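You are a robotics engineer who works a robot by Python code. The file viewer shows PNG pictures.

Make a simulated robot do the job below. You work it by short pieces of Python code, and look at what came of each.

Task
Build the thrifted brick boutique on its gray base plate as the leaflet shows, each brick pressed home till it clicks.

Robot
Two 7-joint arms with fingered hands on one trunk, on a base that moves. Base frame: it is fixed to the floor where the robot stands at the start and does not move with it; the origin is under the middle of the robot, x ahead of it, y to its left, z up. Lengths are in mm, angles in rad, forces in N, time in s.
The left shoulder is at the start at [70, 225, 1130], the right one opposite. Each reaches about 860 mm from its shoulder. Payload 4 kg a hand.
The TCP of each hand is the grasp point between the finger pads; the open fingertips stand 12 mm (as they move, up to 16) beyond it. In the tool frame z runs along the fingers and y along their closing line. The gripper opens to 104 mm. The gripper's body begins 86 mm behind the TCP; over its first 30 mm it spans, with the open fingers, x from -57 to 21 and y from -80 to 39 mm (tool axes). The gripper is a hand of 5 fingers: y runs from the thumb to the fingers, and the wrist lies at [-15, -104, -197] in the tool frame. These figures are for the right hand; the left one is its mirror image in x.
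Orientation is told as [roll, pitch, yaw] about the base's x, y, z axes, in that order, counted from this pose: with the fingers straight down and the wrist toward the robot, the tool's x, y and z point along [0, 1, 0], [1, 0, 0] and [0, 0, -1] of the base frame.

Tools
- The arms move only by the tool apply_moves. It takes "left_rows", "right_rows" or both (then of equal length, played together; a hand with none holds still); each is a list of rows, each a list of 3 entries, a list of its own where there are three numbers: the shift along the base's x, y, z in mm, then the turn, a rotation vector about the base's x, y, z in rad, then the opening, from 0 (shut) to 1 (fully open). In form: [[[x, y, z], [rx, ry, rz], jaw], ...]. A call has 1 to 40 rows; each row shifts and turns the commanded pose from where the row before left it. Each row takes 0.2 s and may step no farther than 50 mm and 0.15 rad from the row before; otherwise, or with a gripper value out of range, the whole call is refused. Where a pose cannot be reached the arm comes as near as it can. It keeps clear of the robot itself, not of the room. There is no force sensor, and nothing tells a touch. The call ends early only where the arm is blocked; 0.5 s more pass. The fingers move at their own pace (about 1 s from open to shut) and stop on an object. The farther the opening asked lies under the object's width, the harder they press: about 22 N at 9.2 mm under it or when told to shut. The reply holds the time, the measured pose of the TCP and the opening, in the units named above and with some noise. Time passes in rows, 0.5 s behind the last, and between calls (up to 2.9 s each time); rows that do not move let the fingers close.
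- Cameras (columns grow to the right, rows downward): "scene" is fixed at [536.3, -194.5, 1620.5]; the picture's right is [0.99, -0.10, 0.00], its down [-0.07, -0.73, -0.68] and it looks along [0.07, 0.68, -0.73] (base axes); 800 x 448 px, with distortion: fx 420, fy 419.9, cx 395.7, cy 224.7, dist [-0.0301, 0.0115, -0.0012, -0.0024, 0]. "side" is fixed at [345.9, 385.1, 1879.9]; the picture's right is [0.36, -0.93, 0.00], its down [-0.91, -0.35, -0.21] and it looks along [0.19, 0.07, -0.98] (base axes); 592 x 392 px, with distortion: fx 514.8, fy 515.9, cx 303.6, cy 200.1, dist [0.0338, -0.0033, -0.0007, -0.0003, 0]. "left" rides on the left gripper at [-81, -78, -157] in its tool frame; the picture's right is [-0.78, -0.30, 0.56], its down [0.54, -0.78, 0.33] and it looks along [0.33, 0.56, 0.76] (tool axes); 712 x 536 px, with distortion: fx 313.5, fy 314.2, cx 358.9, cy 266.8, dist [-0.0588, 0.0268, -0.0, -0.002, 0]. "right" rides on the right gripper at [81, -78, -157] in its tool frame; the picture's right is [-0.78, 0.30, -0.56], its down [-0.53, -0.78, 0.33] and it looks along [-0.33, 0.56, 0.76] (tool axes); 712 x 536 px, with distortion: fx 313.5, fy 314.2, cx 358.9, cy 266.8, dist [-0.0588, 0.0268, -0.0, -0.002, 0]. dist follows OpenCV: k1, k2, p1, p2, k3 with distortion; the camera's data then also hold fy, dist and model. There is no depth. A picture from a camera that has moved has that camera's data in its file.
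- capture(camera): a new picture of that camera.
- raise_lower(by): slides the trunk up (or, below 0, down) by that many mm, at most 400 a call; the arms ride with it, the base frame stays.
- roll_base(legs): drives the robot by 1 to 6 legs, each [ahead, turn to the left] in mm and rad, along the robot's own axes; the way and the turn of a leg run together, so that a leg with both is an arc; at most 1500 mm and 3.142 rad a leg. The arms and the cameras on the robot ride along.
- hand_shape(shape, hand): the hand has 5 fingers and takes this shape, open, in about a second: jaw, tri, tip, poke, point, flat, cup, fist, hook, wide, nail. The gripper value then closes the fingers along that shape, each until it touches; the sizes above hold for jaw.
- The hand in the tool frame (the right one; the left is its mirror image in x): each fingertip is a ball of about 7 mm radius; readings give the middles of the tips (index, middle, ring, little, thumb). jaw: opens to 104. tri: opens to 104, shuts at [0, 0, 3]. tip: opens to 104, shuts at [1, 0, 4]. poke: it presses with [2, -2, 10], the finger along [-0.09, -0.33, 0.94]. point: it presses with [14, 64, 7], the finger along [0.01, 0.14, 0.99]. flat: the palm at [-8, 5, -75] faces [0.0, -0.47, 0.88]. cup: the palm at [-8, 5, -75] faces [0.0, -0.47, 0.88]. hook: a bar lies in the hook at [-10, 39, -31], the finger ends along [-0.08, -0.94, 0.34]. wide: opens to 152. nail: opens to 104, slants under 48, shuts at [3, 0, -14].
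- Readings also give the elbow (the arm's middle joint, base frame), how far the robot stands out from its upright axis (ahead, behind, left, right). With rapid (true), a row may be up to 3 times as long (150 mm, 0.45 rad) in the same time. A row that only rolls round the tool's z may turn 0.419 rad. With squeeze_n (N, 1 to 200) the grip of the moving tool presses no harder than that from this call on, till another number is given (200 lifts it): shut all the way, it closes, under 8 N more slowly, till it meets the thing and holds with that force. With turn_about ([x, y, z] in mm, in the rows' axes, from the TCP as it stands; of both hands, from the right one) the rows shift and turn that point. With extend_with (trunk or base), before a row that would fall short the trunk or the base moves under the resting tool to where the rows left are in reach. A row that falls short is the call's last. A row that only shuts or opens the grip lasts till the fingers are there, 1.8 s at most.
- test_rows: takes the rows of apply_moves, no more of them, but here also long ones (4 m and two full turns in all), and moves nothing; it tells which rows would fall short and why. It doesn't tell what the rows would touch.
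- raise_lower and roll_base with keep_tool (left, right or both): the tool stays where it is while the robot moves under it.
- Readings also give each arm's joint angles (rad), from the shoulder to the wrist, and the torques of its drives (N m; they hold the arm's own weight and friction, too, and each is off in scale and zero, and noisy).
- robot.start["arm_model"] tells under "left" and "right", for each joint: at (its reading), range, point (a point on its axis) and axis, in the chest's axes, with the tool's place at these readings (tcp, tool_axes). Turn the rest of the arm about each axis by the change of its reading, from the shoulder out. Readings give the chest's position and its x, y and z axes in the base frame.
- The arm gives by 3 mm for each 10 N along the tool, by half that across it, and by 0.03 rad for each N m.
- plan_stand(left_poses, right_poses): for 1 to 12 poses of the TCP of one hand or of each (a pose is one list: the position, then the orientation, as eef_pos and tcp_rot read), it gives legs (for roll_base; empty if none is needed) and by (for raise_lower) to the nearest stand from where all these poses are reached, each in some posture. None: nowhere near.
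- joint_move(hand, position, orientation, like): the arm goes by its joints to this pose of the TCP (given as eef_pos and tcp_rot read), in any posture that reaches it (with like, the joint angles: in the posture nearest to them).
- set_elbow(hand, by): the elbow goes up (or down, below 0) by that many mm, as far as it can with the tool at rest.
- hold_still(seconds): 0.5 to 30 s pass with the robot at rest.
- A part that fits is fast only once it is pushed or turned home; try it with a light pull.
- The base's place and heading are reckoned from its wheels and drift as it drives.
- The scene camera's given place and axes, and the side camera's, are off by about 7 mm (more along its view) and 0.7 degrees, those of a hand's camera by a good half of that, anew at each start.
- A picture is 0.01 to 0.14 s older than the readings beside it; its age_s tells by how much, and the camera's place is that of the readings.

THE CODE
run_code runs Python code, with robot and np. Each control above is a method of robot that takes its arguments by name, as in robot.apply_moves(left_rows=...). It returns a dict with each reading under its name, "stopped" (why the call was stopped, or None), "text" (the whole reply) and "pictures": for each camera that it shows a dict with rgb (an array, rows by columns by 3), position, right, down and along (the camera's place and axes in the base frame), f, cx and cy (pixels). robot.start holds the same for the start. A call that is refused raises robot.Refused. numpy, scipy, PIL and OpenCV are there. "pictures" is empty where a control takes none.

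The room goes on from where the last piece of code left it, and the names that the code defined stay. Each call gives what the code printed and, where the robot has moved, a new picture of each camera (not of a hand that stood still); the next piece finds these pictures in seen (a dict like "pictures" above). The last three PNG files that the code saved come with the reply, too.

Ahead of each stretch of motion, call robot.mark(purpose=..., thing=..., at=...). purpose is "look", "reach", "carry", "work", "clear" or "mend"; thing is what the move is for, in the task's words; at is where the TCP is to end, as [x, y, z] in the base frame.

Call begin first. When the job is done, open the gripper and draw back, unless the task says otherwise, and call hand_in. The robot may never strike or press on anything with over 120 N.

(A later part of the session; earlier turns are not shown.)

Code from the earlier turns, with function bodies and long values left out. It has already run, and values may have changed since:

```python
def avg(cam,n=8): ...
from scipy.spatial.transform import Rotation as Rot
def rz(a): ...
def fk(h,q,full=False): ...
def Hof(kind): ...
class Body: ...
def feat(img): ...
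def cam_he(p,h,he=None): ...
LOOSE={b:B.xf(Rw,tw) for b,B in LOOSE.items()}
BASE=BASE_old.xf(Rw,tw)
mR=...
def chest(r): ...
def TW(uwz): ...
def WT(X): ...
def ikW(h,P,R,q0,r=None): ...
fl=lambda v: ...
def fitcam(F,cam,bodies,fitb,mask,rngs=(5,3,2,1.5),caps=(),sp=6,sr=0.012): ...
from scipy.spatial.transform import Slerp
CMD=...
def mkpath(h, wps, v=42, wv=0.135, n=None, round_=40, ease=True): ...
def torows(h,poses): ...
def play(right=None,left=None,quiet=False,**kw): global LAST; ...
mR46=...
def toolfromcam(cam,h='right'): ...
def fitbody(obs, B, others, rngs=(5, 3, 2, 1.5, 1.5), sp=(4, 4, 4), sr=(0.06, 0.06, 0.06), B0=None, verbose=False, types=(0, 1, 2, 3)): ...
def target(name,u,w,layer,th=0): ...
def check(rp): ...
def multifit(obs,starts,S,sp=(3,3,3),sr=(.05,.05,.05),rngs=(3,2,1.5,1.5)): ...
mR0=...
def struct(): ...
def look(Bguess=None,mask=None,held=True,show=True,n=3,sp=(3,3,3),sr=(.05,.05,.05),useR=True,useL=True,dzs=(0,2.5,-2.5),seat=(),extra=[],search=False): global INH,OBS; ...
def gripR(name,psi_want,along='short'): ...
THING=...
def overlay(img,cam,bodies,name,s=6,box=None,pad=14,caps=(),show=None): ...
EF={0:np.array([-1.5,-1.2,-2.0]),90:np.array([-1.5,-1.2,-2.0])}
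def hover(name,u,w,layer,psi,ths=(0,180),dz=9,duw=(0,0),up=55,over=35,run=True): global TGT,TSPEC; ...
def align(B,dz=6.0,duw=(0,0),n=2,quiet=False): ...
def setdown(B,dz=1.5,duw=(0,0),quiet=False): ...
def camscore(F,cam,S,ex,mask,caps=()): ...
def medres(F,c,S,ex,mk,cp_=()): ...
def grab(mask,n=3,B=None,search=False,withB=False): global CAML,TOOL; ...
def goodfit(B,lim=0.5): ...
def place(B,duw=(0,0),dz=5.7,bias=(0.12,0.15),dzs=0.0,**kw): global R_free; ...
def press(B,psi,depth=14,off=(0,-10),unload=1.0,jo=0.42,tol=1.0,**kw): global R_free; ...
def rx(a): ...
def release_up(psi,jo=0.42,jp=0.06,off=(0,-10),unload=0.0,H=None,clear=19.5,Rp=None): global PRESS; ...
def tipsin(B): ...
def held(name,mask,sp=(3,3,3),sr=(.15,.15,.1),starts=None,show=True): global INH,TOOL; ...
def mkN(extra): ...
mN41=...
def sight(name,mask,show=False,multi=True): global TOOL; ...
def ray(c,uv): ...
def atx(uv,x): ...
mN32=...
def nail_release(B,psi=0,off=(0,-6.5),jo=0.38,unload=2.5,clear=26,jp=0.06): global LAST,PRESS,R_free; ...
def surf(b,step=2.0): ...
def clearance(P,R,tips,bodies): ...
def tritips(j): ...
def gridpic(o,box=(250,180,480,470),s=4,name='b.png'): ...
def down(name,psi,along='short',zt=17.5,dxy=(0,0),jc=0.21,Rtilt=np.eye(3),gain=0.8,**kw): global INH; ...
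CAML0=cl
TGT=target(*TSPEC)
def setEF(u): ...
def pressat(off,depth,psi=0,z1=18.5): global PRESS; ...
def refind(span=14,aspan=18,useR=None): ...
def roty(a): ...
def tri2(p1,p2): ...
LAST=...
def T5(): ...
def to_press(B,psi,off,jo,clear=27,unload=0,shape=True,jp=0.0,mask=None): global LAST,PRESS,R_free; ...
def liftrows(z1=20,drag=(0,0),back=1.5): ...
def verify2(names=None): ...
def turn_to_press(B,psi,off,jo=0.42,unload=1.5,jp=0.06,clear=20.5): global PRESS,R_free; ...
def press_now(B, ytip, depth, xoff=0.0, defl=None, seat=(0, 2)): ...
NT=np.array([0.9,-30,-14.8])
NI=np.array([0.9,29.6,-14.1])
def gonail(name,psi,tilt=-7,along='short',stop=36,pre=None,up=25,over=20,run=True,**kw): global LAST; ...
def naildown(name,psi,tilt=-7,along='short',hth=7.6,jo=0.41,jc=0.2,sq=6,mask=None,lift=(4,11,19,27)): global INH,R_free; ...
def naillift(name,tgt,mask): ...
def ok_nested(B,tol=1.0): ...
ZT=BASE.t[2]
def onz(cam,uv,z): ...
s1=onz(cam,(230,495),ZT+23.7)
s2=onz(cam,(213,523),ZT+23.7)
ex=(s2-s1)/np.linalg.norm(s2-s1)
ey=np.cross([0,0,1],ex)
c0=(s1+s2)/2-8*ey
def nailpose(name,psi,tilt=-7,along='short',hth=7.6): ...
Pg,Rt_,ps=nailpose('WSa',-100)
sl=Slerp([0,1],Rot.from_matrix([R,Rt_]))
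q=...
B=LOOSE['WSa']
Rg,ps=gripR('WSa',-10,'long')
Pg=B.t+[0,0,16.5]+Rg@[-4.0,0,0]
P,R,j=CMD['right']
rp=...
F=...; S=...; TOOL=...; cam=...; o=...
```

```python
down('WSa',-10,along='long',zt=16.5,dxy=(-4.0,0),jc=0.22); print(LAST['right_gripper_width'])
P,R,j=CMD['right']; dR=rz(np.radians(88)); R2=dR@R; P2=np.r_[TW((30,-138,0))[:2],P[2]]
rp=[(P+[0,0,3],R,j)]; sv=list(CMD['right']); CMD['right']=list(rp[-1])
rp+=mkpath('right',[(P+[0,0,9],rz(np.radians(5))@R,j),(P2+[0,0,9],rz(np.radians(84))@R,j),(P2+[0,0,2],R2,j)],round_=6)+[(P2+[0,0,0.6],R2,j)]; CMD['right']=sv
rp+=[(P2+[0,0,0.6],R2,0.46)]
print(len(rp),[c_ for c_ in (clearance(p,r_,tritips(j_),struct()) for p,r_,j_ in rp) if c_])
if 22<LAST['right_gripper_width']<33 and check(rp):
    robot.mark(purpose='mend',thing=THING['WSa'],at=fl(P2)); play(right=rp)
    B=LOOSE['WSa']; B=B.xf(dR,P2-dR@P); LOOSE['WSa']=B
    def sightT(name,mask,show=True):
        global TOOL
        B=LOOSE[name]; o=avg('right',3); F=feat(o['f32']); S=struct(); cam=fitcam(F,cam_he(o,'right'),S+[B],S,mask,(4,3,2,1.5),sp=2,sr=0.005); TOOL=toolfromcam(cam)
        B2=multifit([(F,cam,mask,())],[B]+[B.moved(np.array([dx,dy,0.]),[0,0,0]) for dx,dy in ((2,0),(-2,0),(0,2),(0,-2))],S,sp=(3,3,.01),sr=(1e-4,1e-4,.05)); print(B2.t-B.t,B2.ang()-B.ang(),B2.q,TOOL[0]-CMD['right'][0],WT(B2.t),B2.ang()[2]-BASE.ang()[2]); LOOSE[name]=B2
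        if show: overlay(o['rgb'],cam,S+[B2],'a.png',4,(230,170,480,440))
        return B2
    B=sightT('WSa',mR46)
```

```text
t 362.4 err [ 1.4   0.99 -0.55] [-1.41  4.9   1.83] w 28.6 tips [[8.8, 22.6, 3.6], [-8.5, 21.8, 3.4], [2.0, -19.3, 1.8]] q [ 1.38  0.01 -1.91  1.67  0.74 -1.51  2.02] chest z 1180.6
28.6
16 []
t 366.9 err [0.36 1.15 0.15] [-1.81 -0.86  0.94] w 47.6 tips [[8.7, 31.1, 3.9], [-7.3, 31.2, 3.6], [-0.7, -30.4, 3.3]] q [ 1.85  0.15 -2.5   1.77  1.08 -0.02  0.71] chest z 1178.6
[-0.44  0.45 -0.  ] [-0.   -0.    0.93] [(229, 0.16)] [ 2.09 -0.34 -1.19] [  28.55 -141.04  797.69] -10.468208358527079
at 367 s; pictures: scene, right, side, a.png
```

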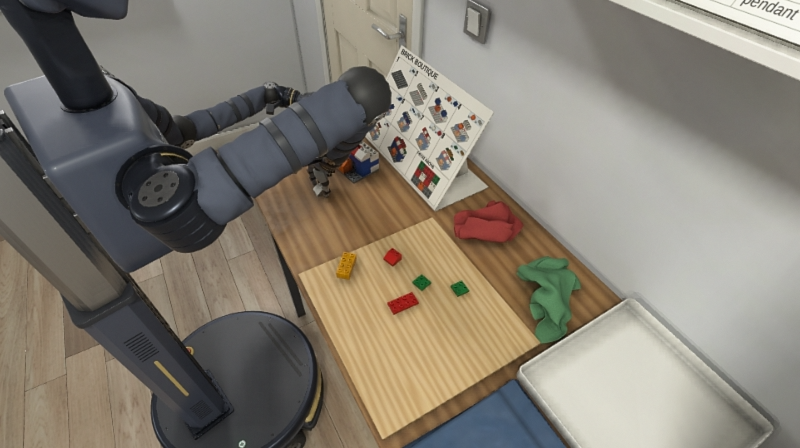

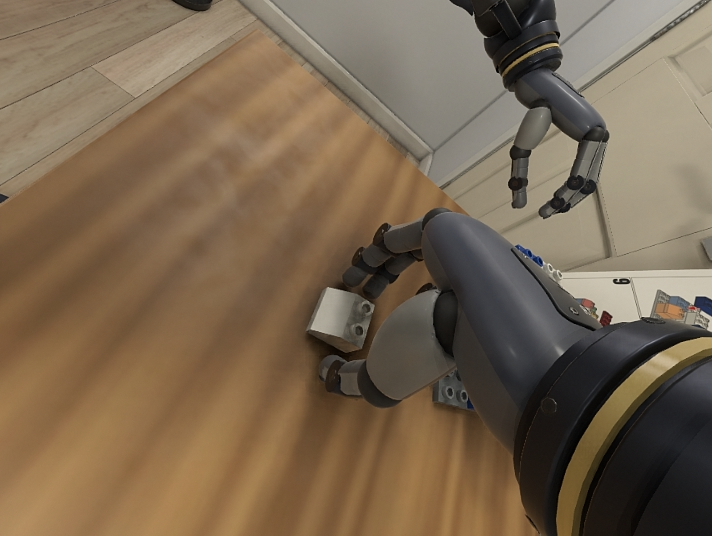

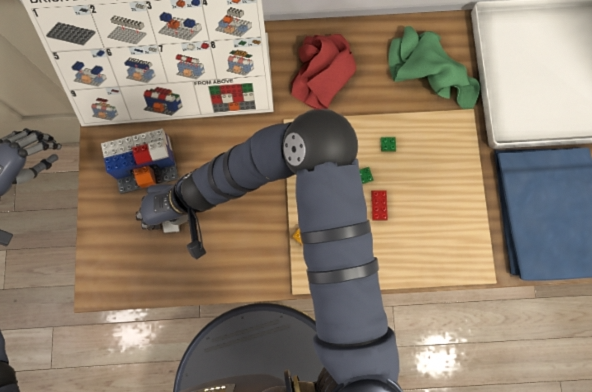

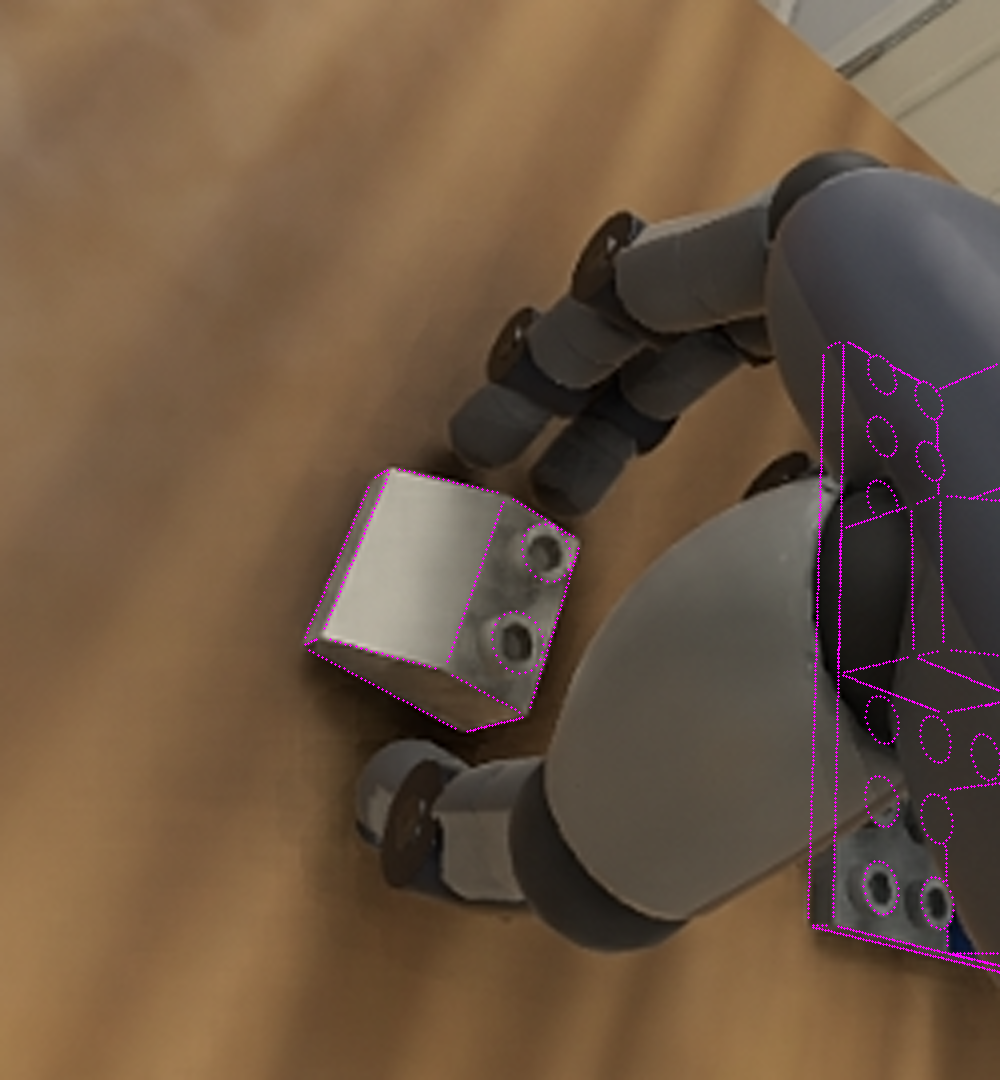

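```python
Pg,Rt_,ps=nailpose('WSa',-10); P,R,j=CMD['right']; sl=Slerp([0,1],Rot.from_matrix([R,Rt_]))
rp=mkpath('right',[(P+[0,0,12],sl(0.08).as_matrix(),0.7),(Pg+[0,0,38],sl(0.6).as_matrix(),0.85),(Pg+[0,0,36],Rt_,0.85)],round_=6)
print(len(rp),[c_ for c_ in (clearance(p,r_,tritips(j_),struct()+[LOOSE['WSa']]) for p,r_,j_ in rp) if c_], clearance(Pg+[0,0,36],Rt_,tritips(1.0),struct()))
if check(rp):
    robot.mark(purpose='mend',thing=THING['WSa'],at=fl(Pg)); play(right=rp)
    LAST=robot.hand_shape(shape='nail',hand='right'); CMD['right'][2]=1.0; B=sightT('WSa',mR|mN41)
```

```text
14 [[('WSa', np.float64(11.8))]] []
t 370.0 err [ 0.13  2.75 -1.36] [-2.74  3.3   5.47] w 87.5 tips [[9.1, 51.2, 4.1], [-7.4, 51.9, 3.9], [-0.3, -51.5, 2.7]] q [ 1.24  0.17 -1.81  1.92  0.47 -1.75  2.  ] chest z 1178.7
[ 0.44 -0.82 -0.  ] [-0.   -0.    0.42] [(218, 0.16)] [ 1.33 -0.8  -1.86] [  29.47 -141.18  797.69] -10.049069045277506
at 371 s; pictures: scene, right, side, a.png
```

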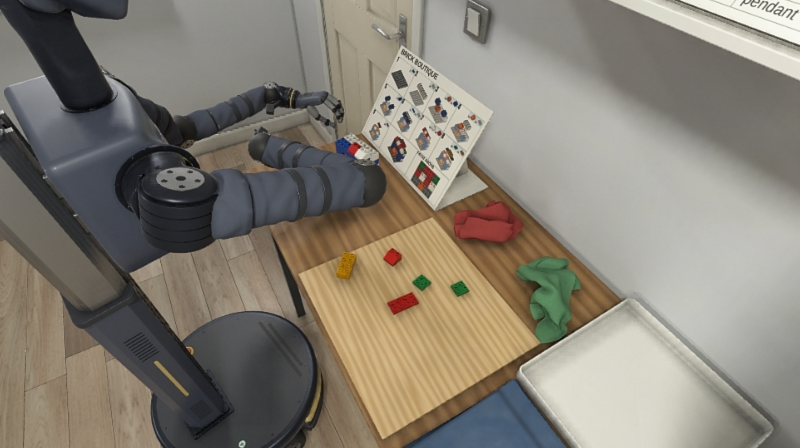

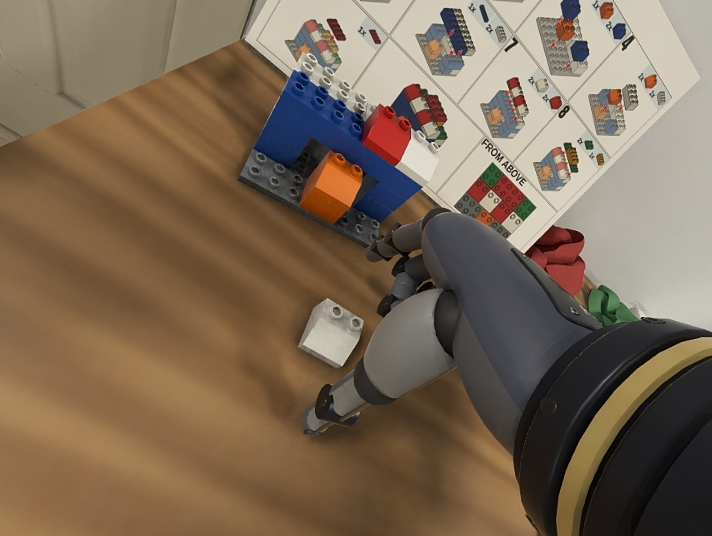

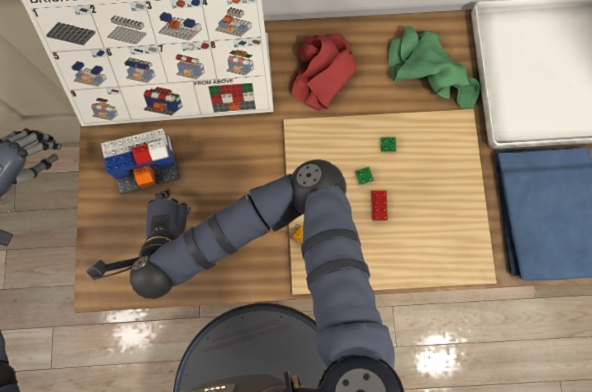

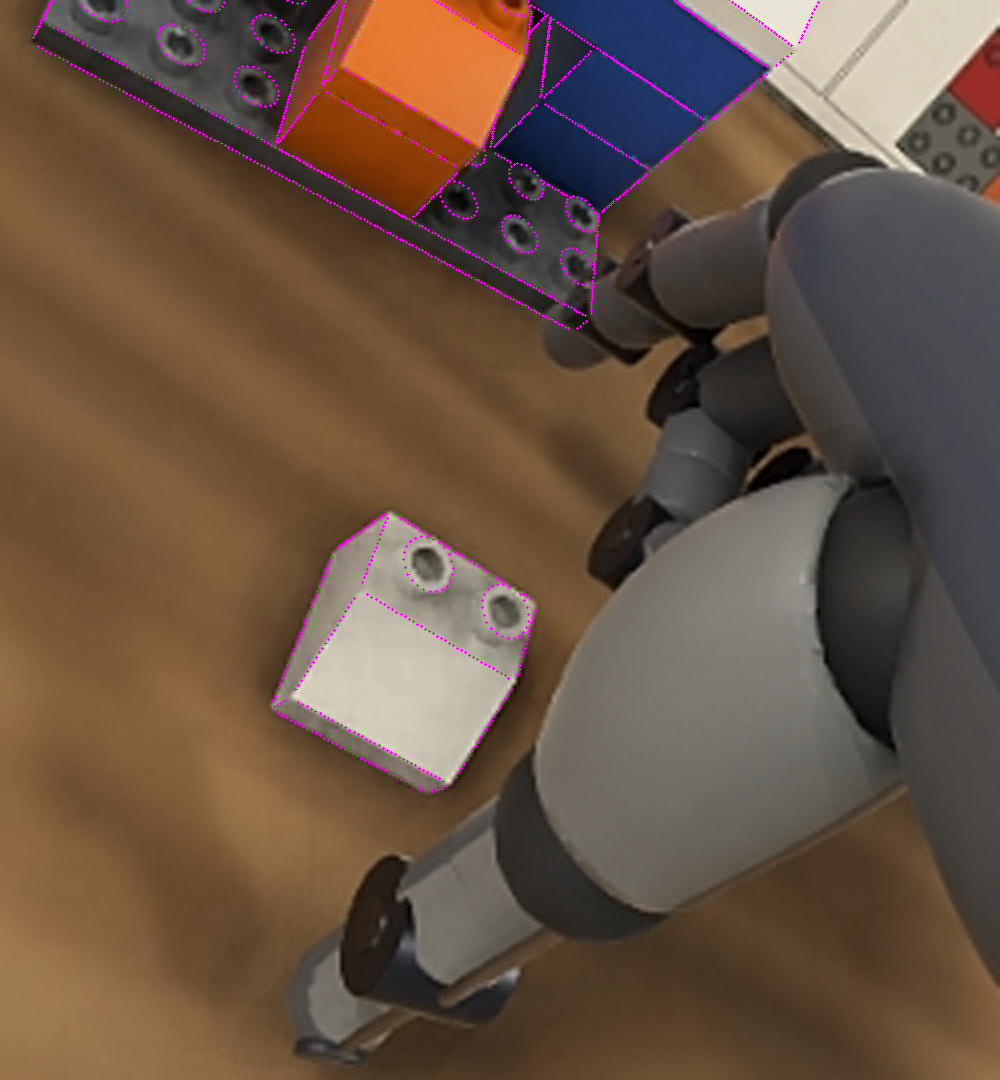

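```python
B=naildown('WSa',-10,mask=mN32,hth=8.0)
if 27<LAST['right_gripper_width']<32 and abs(B.ang()[0])<3:
    P,R,j=CMD['right']; robot.mark(purpose='mend',thing=THING['WSa'],at=fl(target('WSa',-16,0,3,0).t))
    play(right=[(P+[0,0,z],R,j) for z in (4,11,19,27)]); B=held('WSa',mN32)
```

```text
force [-2.55 -0.98 -7.29] [0.7, -28.1, -13.9]
t 374.1 err [1.45 2.02 0.15] [0.34 3.73 8.51] w 29.3 tips [[2.6, 21.6, -15.3], [-8.8, -3.5, -57.4], [1.9, -22.0, -14.5]] q [ 1.2   0.16 -1.86  1.86  0.41 -1.7   2.02] chest z 1179.0
gripped WSa t=[-2.2  -0.48 -2.19] rpy=[ 172.79    1.16 -178.92] [(75, 0.26)] lift -9.45 tilt [-0.4 -0.9]
[[-4.9, 20.2, 15.9], [7.8, -9.8, 54.3], [-3.4, -23.0, 9.6]]
t 375.4 err [ 0.75  0.42 -0.85] [-2.32  2.38  8.15] w 27.9 tips [[2.6, 21.6, -15.3], [-9.0, -1.7, -58.9], [1.9, -22.0, -14.5]] q [ 1.23  0.17 -1.81  1.91  0.45 -1.74  1.99] chest z 1179.0
held WSa t=[0.43 0.31 2.76] rpy=[ 157.31   -3.12 -176.76] [(112, 0.53)] lift 11.9 tilt [-15.86   3.51] tips [[-4.4, 12.6, 24.6], [6.2, -25.3, 56.7], [-1.1, -27.3, 7.3]]
at 375 s; pictures: scene, right, side, a.png
```

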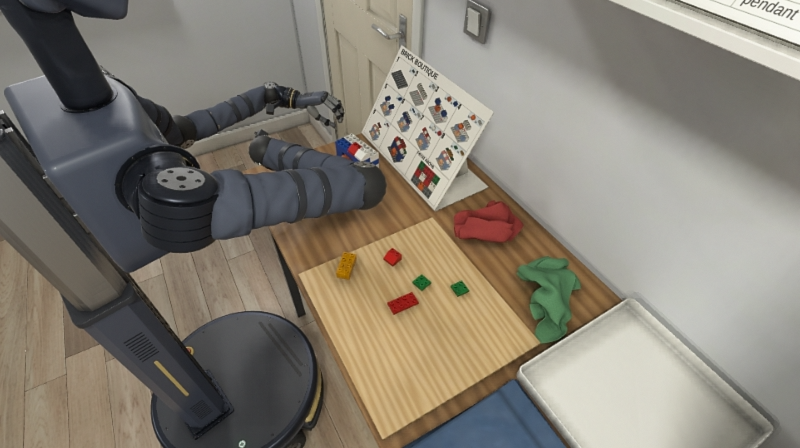

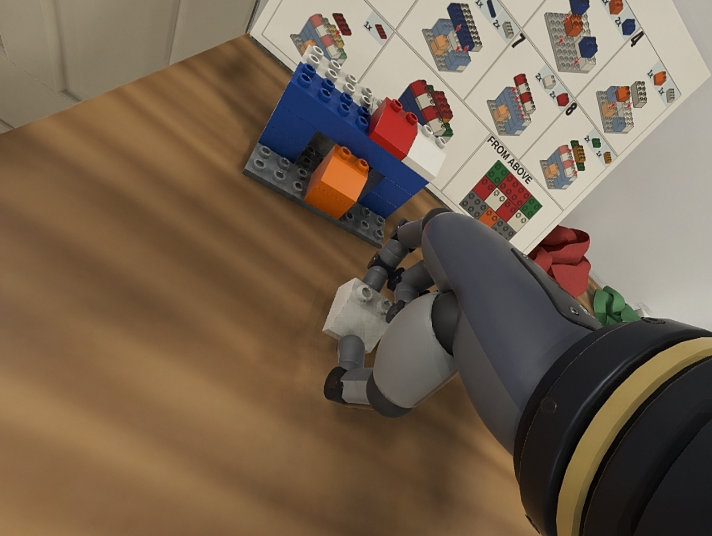

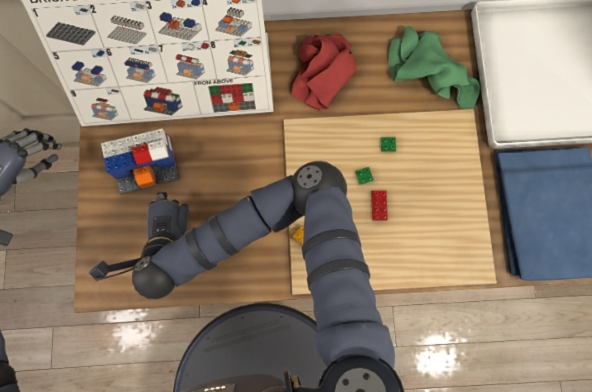

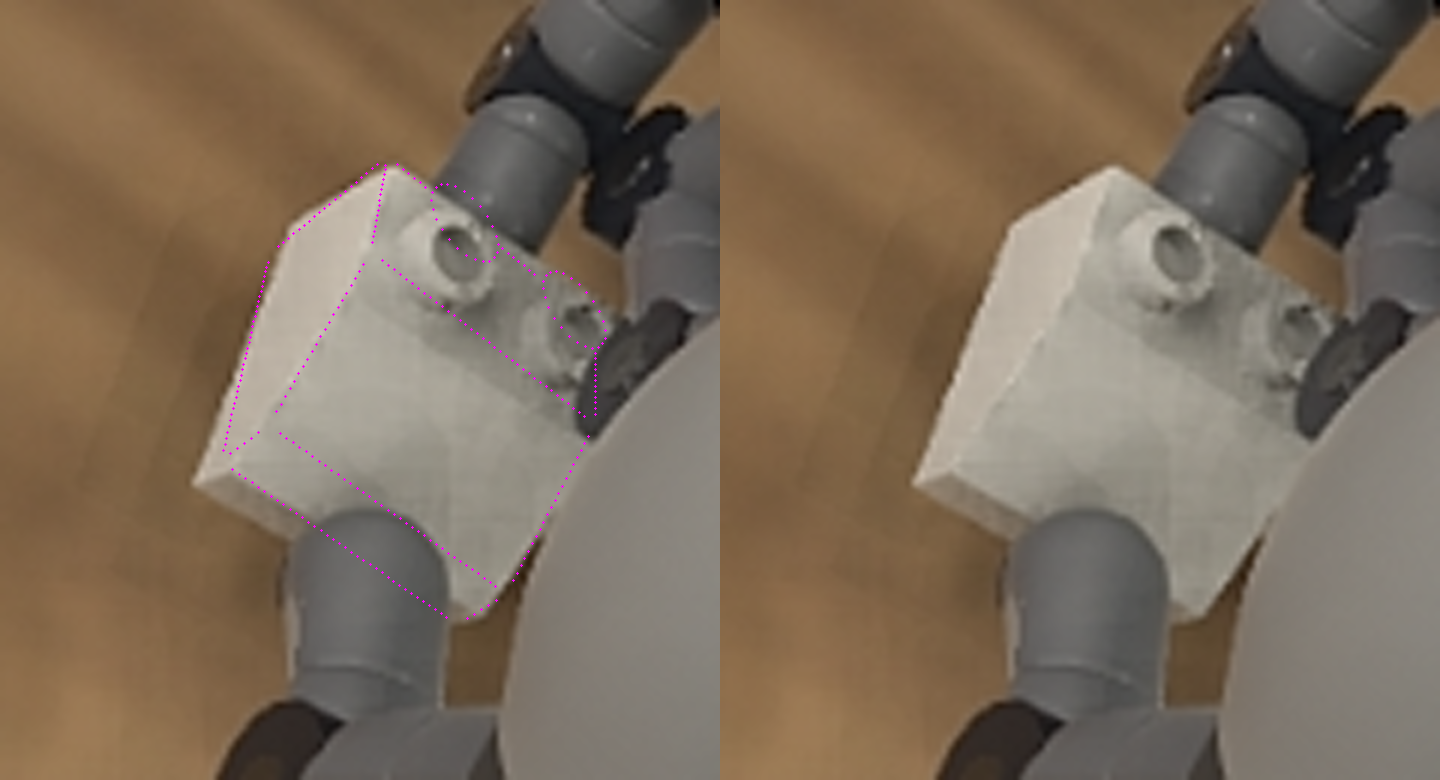

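```python
import inspect
INH=Body('WSa',Rot.from_euler('xyz',[177.5,0,178.5],degrees=True).as_matrix(),np.array([1.3,0.4,0.]))
print(INH)
B=held('WSa',mN32)
print(CMD['right'][0],CMD['right'][2],LAST['right_eef_pos'])
```

```text
WSa t=[1.3 0.4 0. ] rpy=[177.5   0.  178.5]
held WSa t=[ 1.67  0.31 -0.11] rpy=[177.9   -1.63 178.85] [(123, 0.13)] lift 14.75 tilt [4.73 1.51] tips [[-0.9, 20.7, 15.9], [9.0, -4.4, 58.9], [-1.1, -22.8, 13.5]]
[409.25 710.58 823.15] 0.2 [410.0, 711.0, 822.3]
at 375 s; pictures: a.png
```

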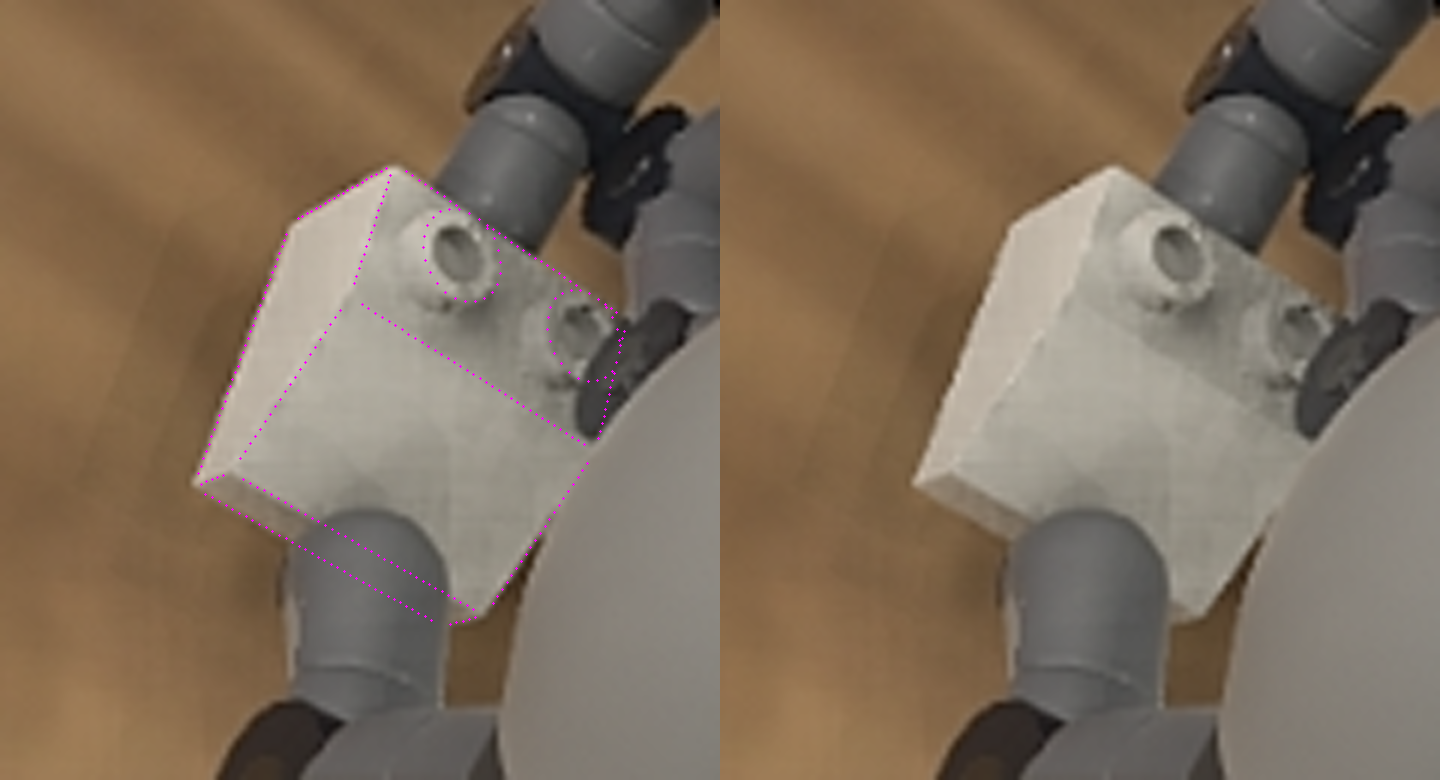

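```python
MASK=mN32
INH.t=INH.t+np.array([0.9,-0.6,-1.2]); EF[0]=np.array([0.8,1.4,-2.])
rp=hover('WSa',-16,0,3,0,ths=(0,),dz=9,duw=(-5,0),up=90,over=38,run=False)
for P,R,j in rp:
    b=INH.xf(R,P); print(np.round(BASE.R.T@(b.t-BASE.t),1),round(b.t[2],1))
print(TGT)
```

```text
('WSa', -16, 0, 3, 0) rot from nominal 2.9 rows 10
[  27.2 -140.2   46.8] 844.5
[  27.1 -139.9   83.3] 881.0
[  19.8 -119.1  110.2] 907.8
[  8.4 -87.1 116.7] 914.4
[ -3.7 -52.7 116.7] 914.4
[-15.4 -19.4 111.5] 909.2
[-21.5  -2.3  97.1] 894.8
[-21.8  -1.4  86.7] 884.4
[-21.8  -1.4  79.1] 876.8
[-21.8  -1.4  75.3] 873.0
WSa t=[494.35 831.06 861.99] rpy=[  0.     0.   -53.32]
at 375 s; pictures: scene, side
```

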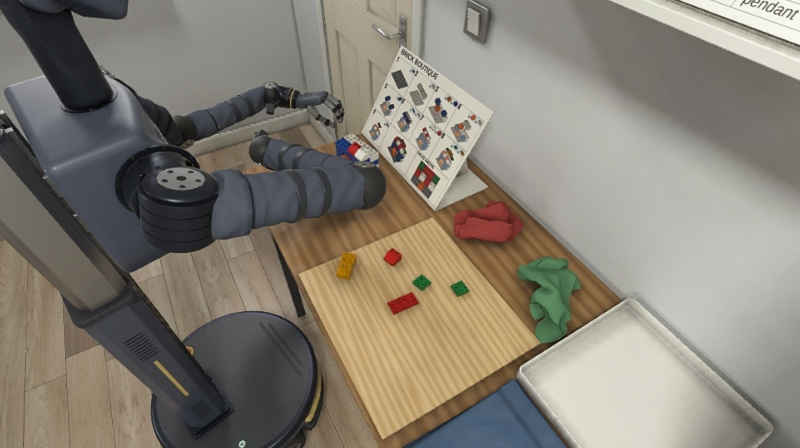

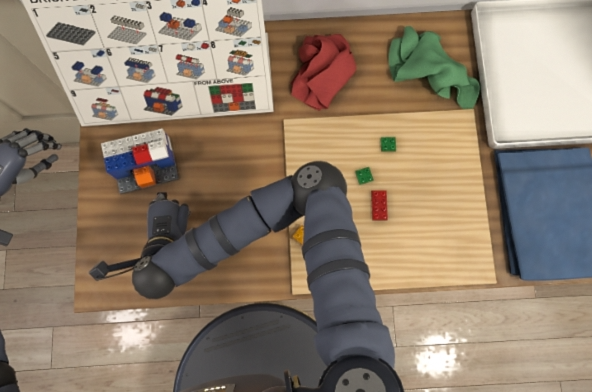

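```python
rp=hover('WSa',-16,0,3,0,ths=(0,),dz=9,duw=(-5,0),up=90,over=38)
R_free=LAST
B=look()
```

```text
('WSa', -16, 0, 3, 0) rot from nominal 2.9 rows 10
t 377.7 err [ 0.65  2.35 -0.06] [-1.12  4.43  6.99] w 28.0 tips [[2.1, 20.1, -14.0], [-9.0, -1.7, -58.9], [1.9, -22.0, -14.5]] q [ 1.36  0.06 -1.65  1.39  0.69 -1.37  1.49] chest z 1180.1
plate moved [ 0.02 -0.11] -0.00 fitR (1204, 0.3) fitL (1489, 0.34)
WSa off uwz [-5.    0.4   9.87] rot [0.36 0.84 0.63] fit [(122, 0.15), (177, 0.27)] | tool-cmd [ 0.7   1.68 -1.51] [-0.17  0.08  0.49] inh [ 2.45 -0.24 -1.68] [178.43  -2.39 178.74]
at 378 s; pictures: scene, right, side, a.png
```

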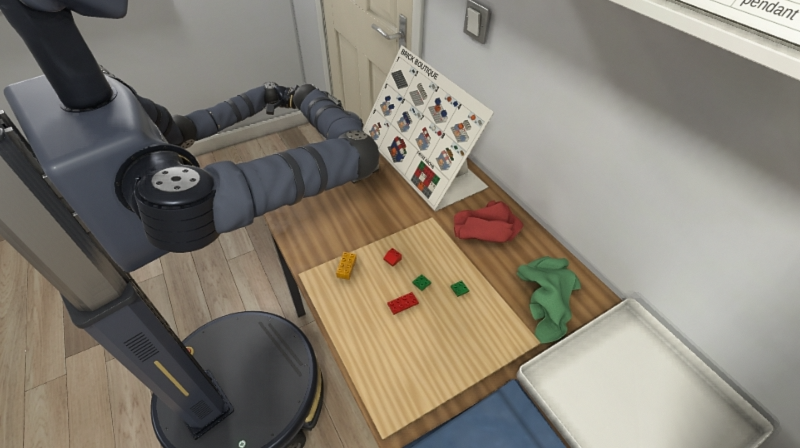

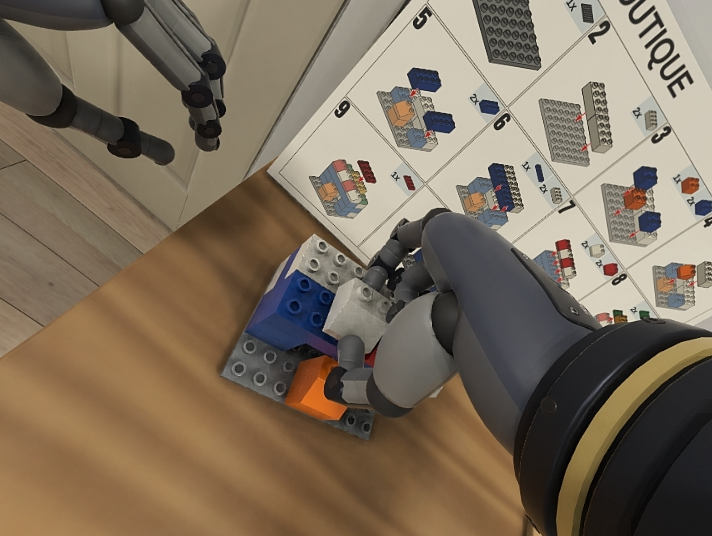

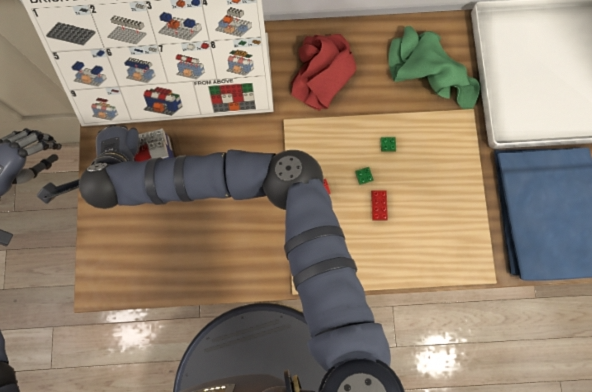

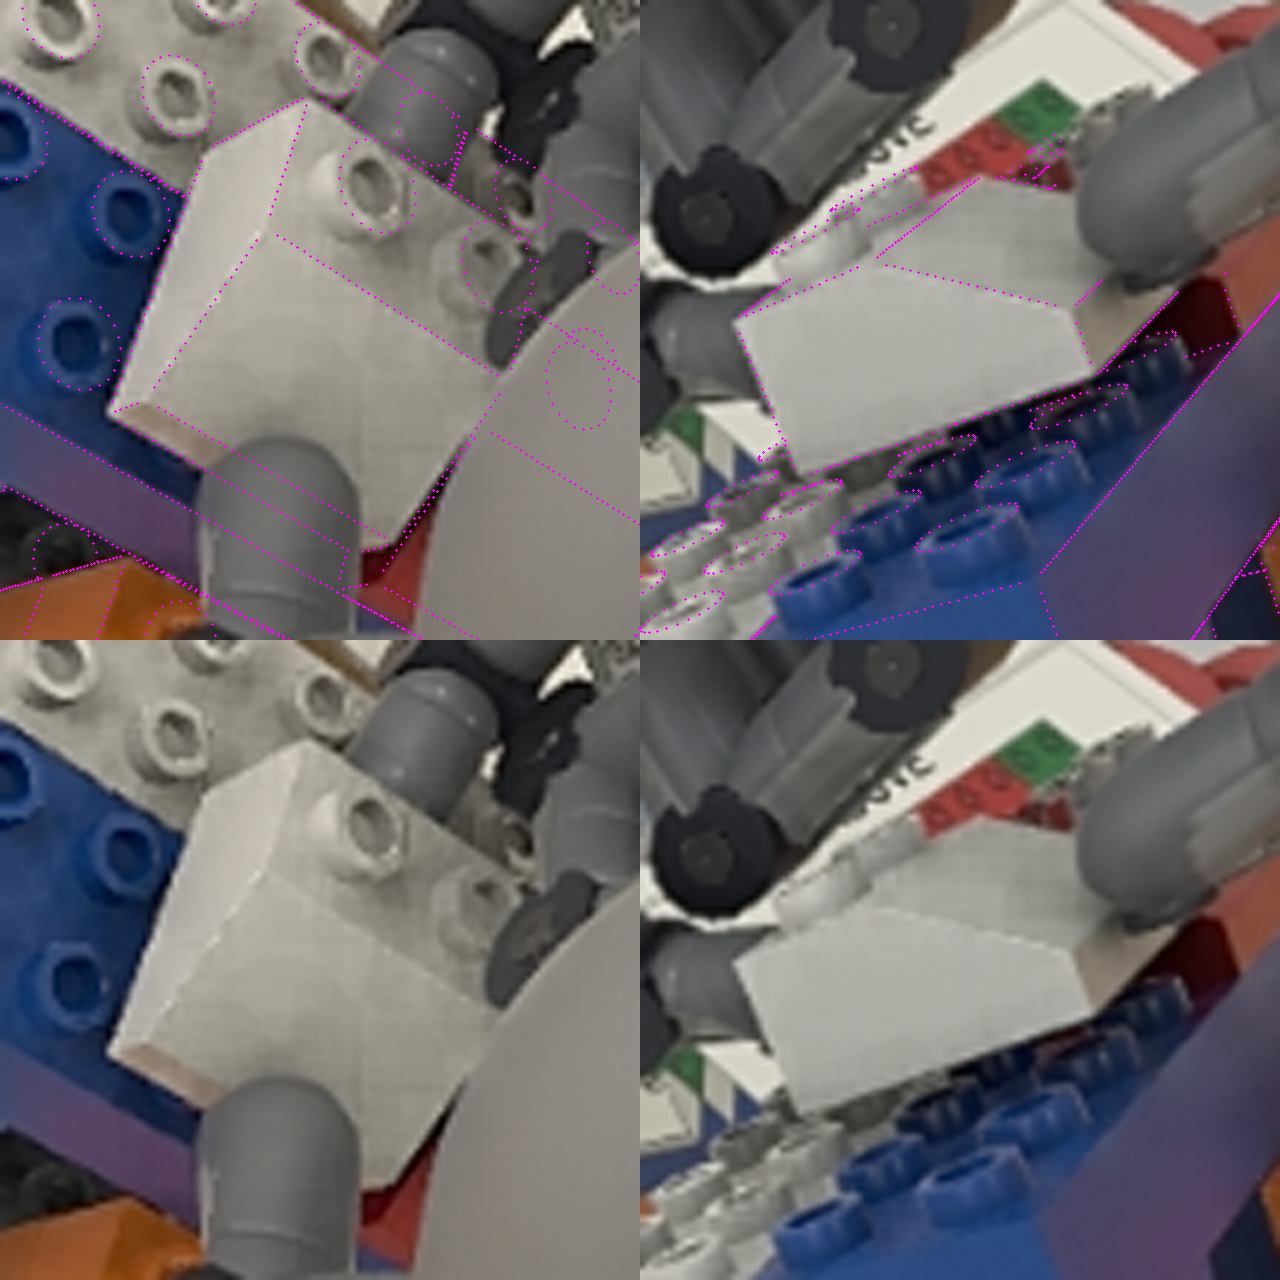

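```python
align(B,6,(-0.2,0.2),n=3)
B=look()
```

```text
t 378.5 err [ 1.16  1.76 -1.83] [-2.06  3.91  3.48] w 27.1 tips [[2.2, 20.6, -13.8], [-9.0, -1.7, -58.9], [1.2, -21.6, -14.8]] q [ 1.35  0.06 -1.65  1.38  0.69 -1.39  1.49] chest z 1180.1
plate moved [ 0.13 -0.03] 0.11 fitR (1194, 0.3) fitL (1467, 0.37)
WSa off uwz [0.42 0.12 4.76] rot [-1.34  0.01  0.57] fit [(119, 0.15), (176, 0.25)] | tool-cmd [ 0.73  1.46 -2.04] [-0.12  0.11  0.38] inh [ 1.75 -0.17 -0.94] [177.07  -2.4  177.95]
at 379 s; pictures: scene, right, side, a.png
```

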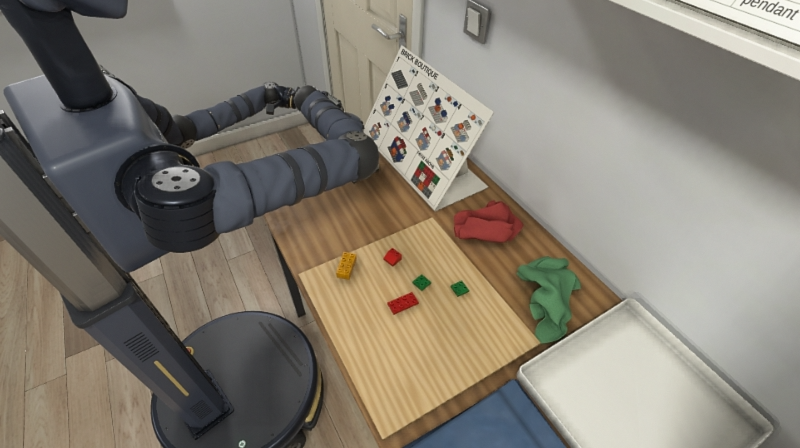

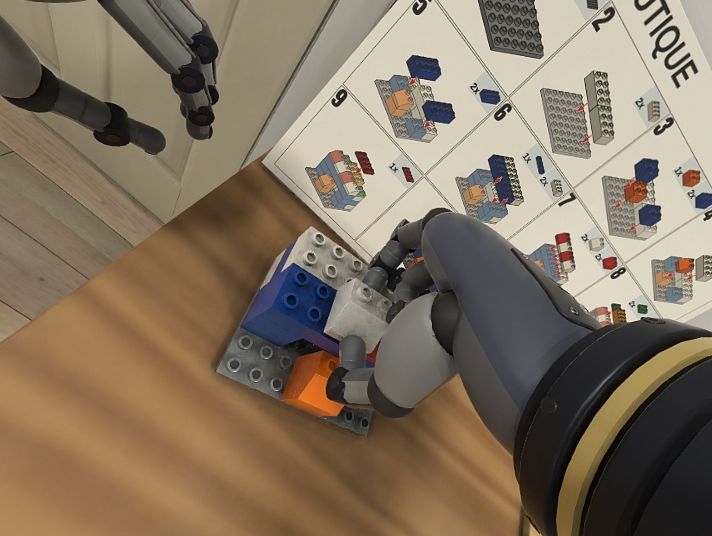

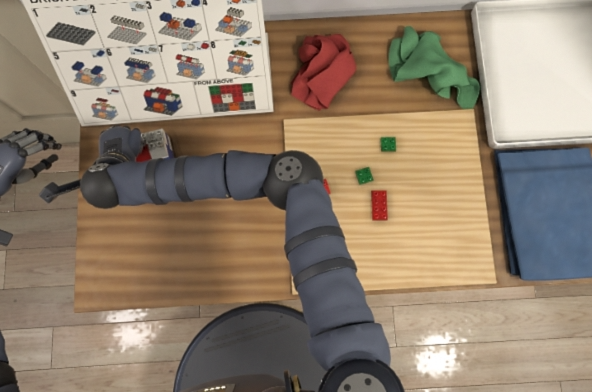

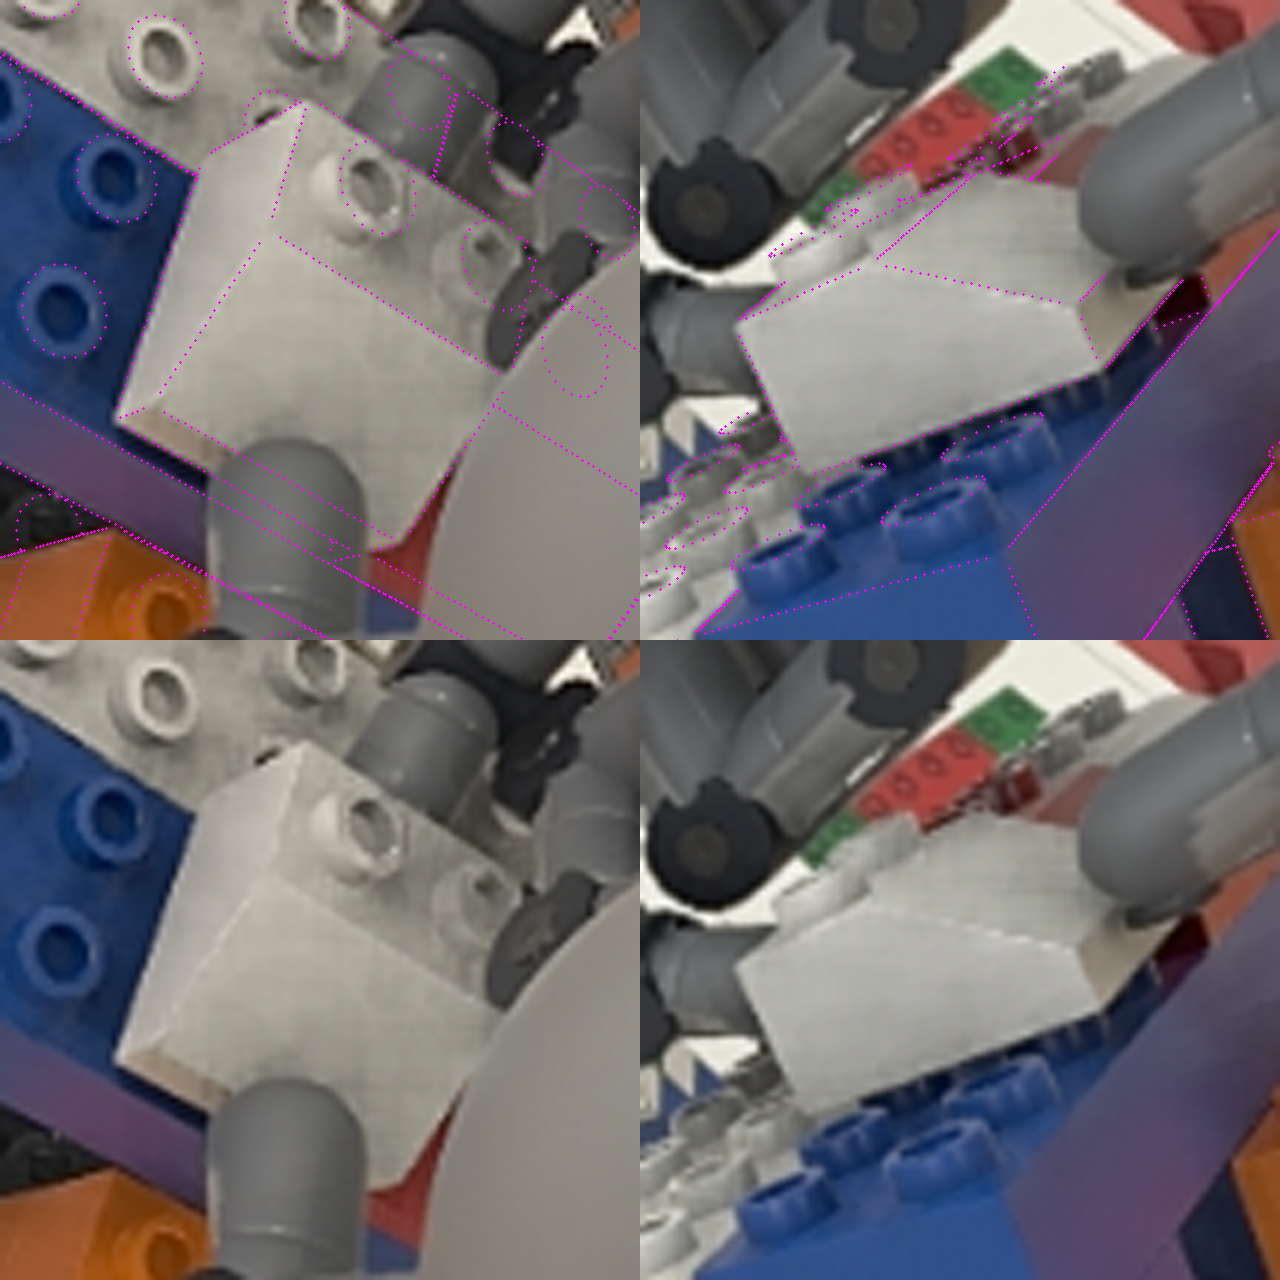

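```python
setdown(B,2.0,(0.2,0.1))
B=look(seat=(4,))
```

```text
t 379.6 err [0.51 1.79 0.32] [0.75 3.85 4.53] w 26.8 tips [[2.2, 20.6, -13.8], [-9.0, -1.7, -58.9], [1.2, -21.6, -14.8]] q [ 1.35  0.06 -1.66  1.4   0.66 -1.4   1.52] chest z 1180.2
plate moved [ 0.24 -0.31] 0.41 fitR (1188, 0.31) fitL (1435, 0.37)
WSa off uwz [0.07 0.12 3.6 ] rot [0.28 0.36 0.24] fit [(122, 0.18), (179, 0.33)] | tool-cmd [ 0.52  0.93 -0.63] [-0.01  0.19  0.33] inh [ 1.43 -0.02 -1.1 ] [177.27  -2.71 177.26]
at 380 s; pictures: scene, side, a.png
```

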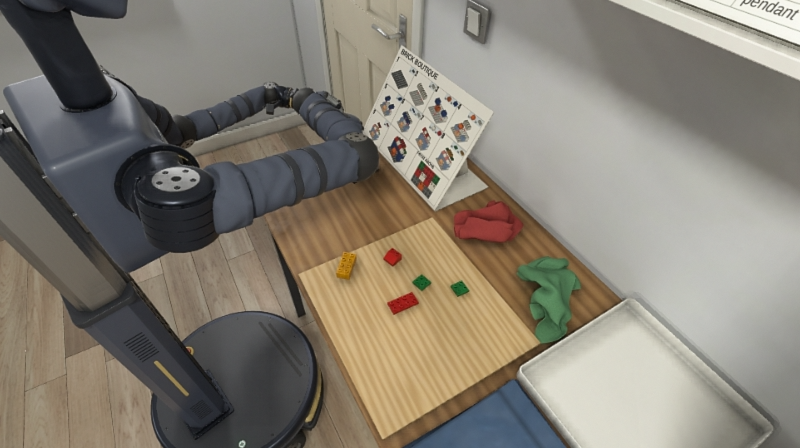

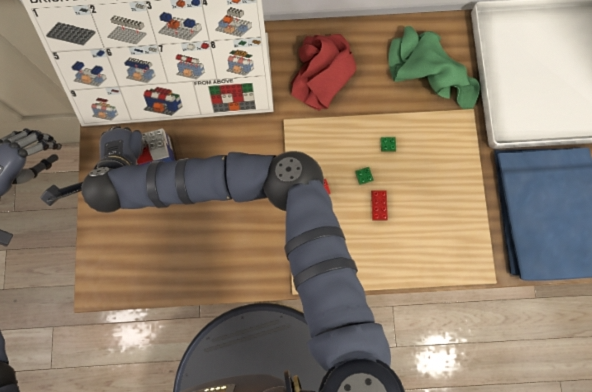

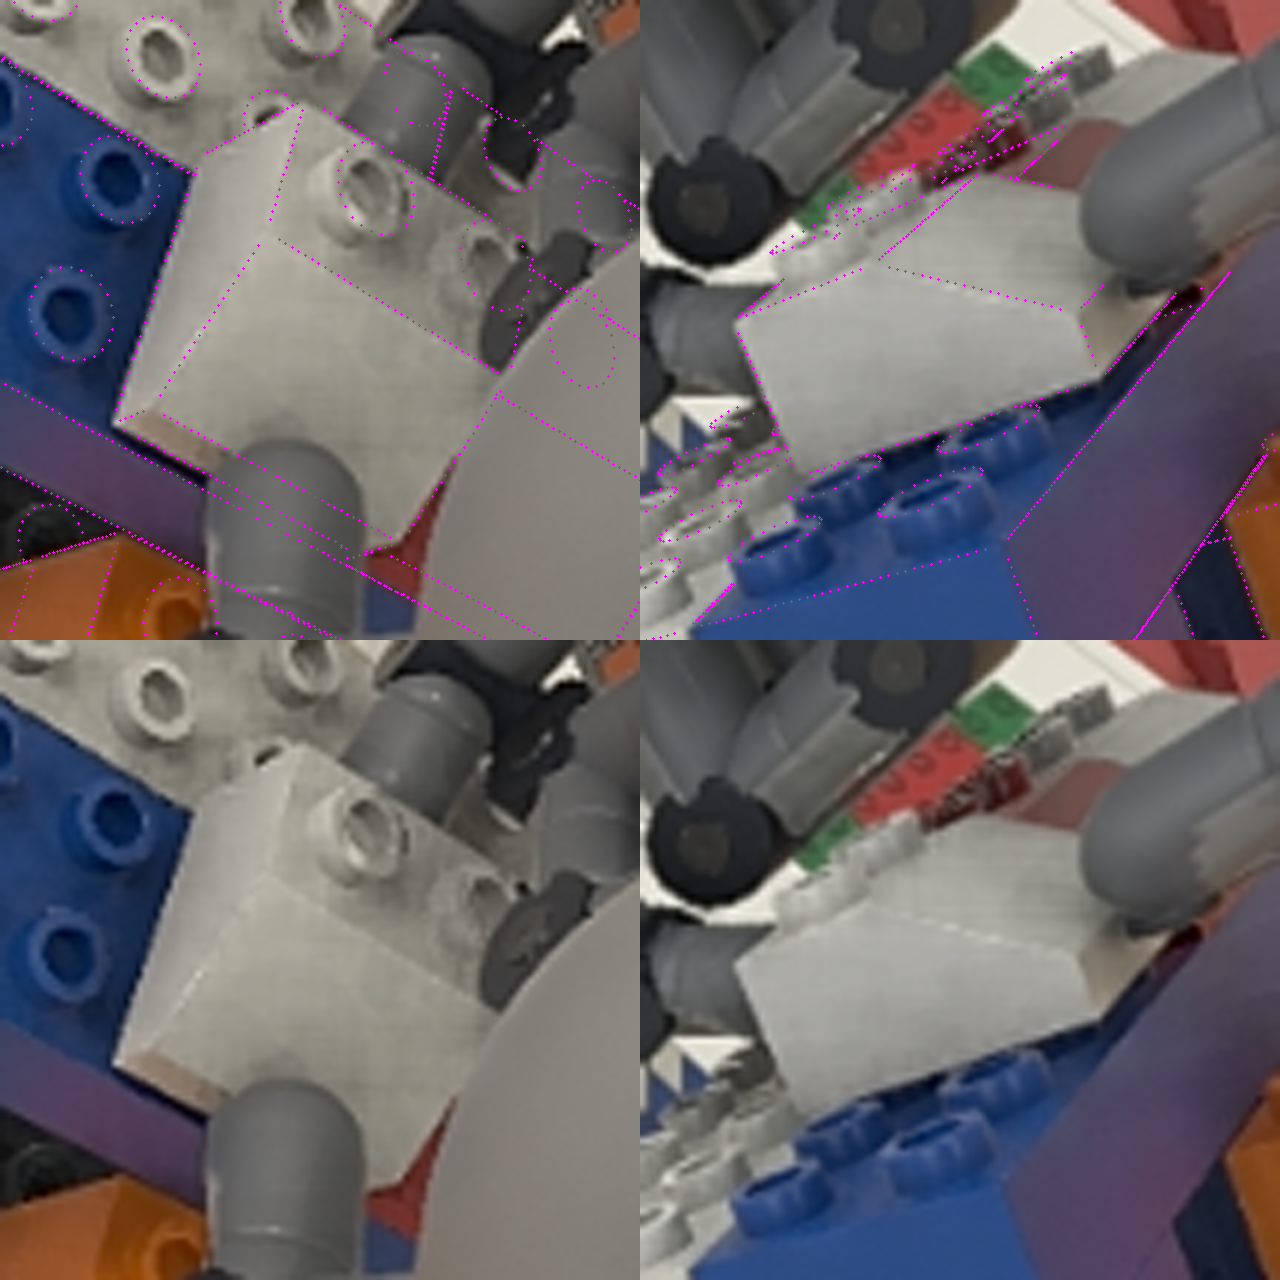

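```python
robot.mark(purpose='work',thing=THING[B.name],at=fl(TGT.t+[0,0,Hof(B.spec[2])+14]))
P,R,j=CMD['right']; Pa=P+[0,0,2.5]
play(right=[(P+[0,0,1.2],R,0.30),(Pa,R,0.37),(Pa+[0,0,0.5],R,0.39)])
B=look(Bguess=B,held=False,dzs=(0,),seat=(3.8,),mask=mN41)
print(tipsin(B))
```

```text
t 381.1 err [ 1.41  1.39 -0.58] [0.18 4.67 4.53] w 40.5 tips [[1.0, 26.9, -13.8], [-9.2, -3.9, -47.7], [0.9, -28.6, -15.7]] q [ 1.35  0.06 -1.66  1.4   0.66 -1.4   1.51] chest z 1180.1
plate moved [ 0.29 -0.7 ] 0.15 fitR (1211, 0.27) fitL (1493, 0.38)
WSa off uwz [0.09 0.01 3.36] rot [0.11 0.6  0.2 ] fit [(182, 0.23), (203, 0.3)] | tool-cmd [ 0.36  1.01 -1.73] [-0.06  0.18  0.34]
[[0.6, 27.1, 16.2], [7.5, -5.8, 48.9], [-2.1, -28.3, 15.2]]
at 381 s; pictures: scene, right, side, a.png
```

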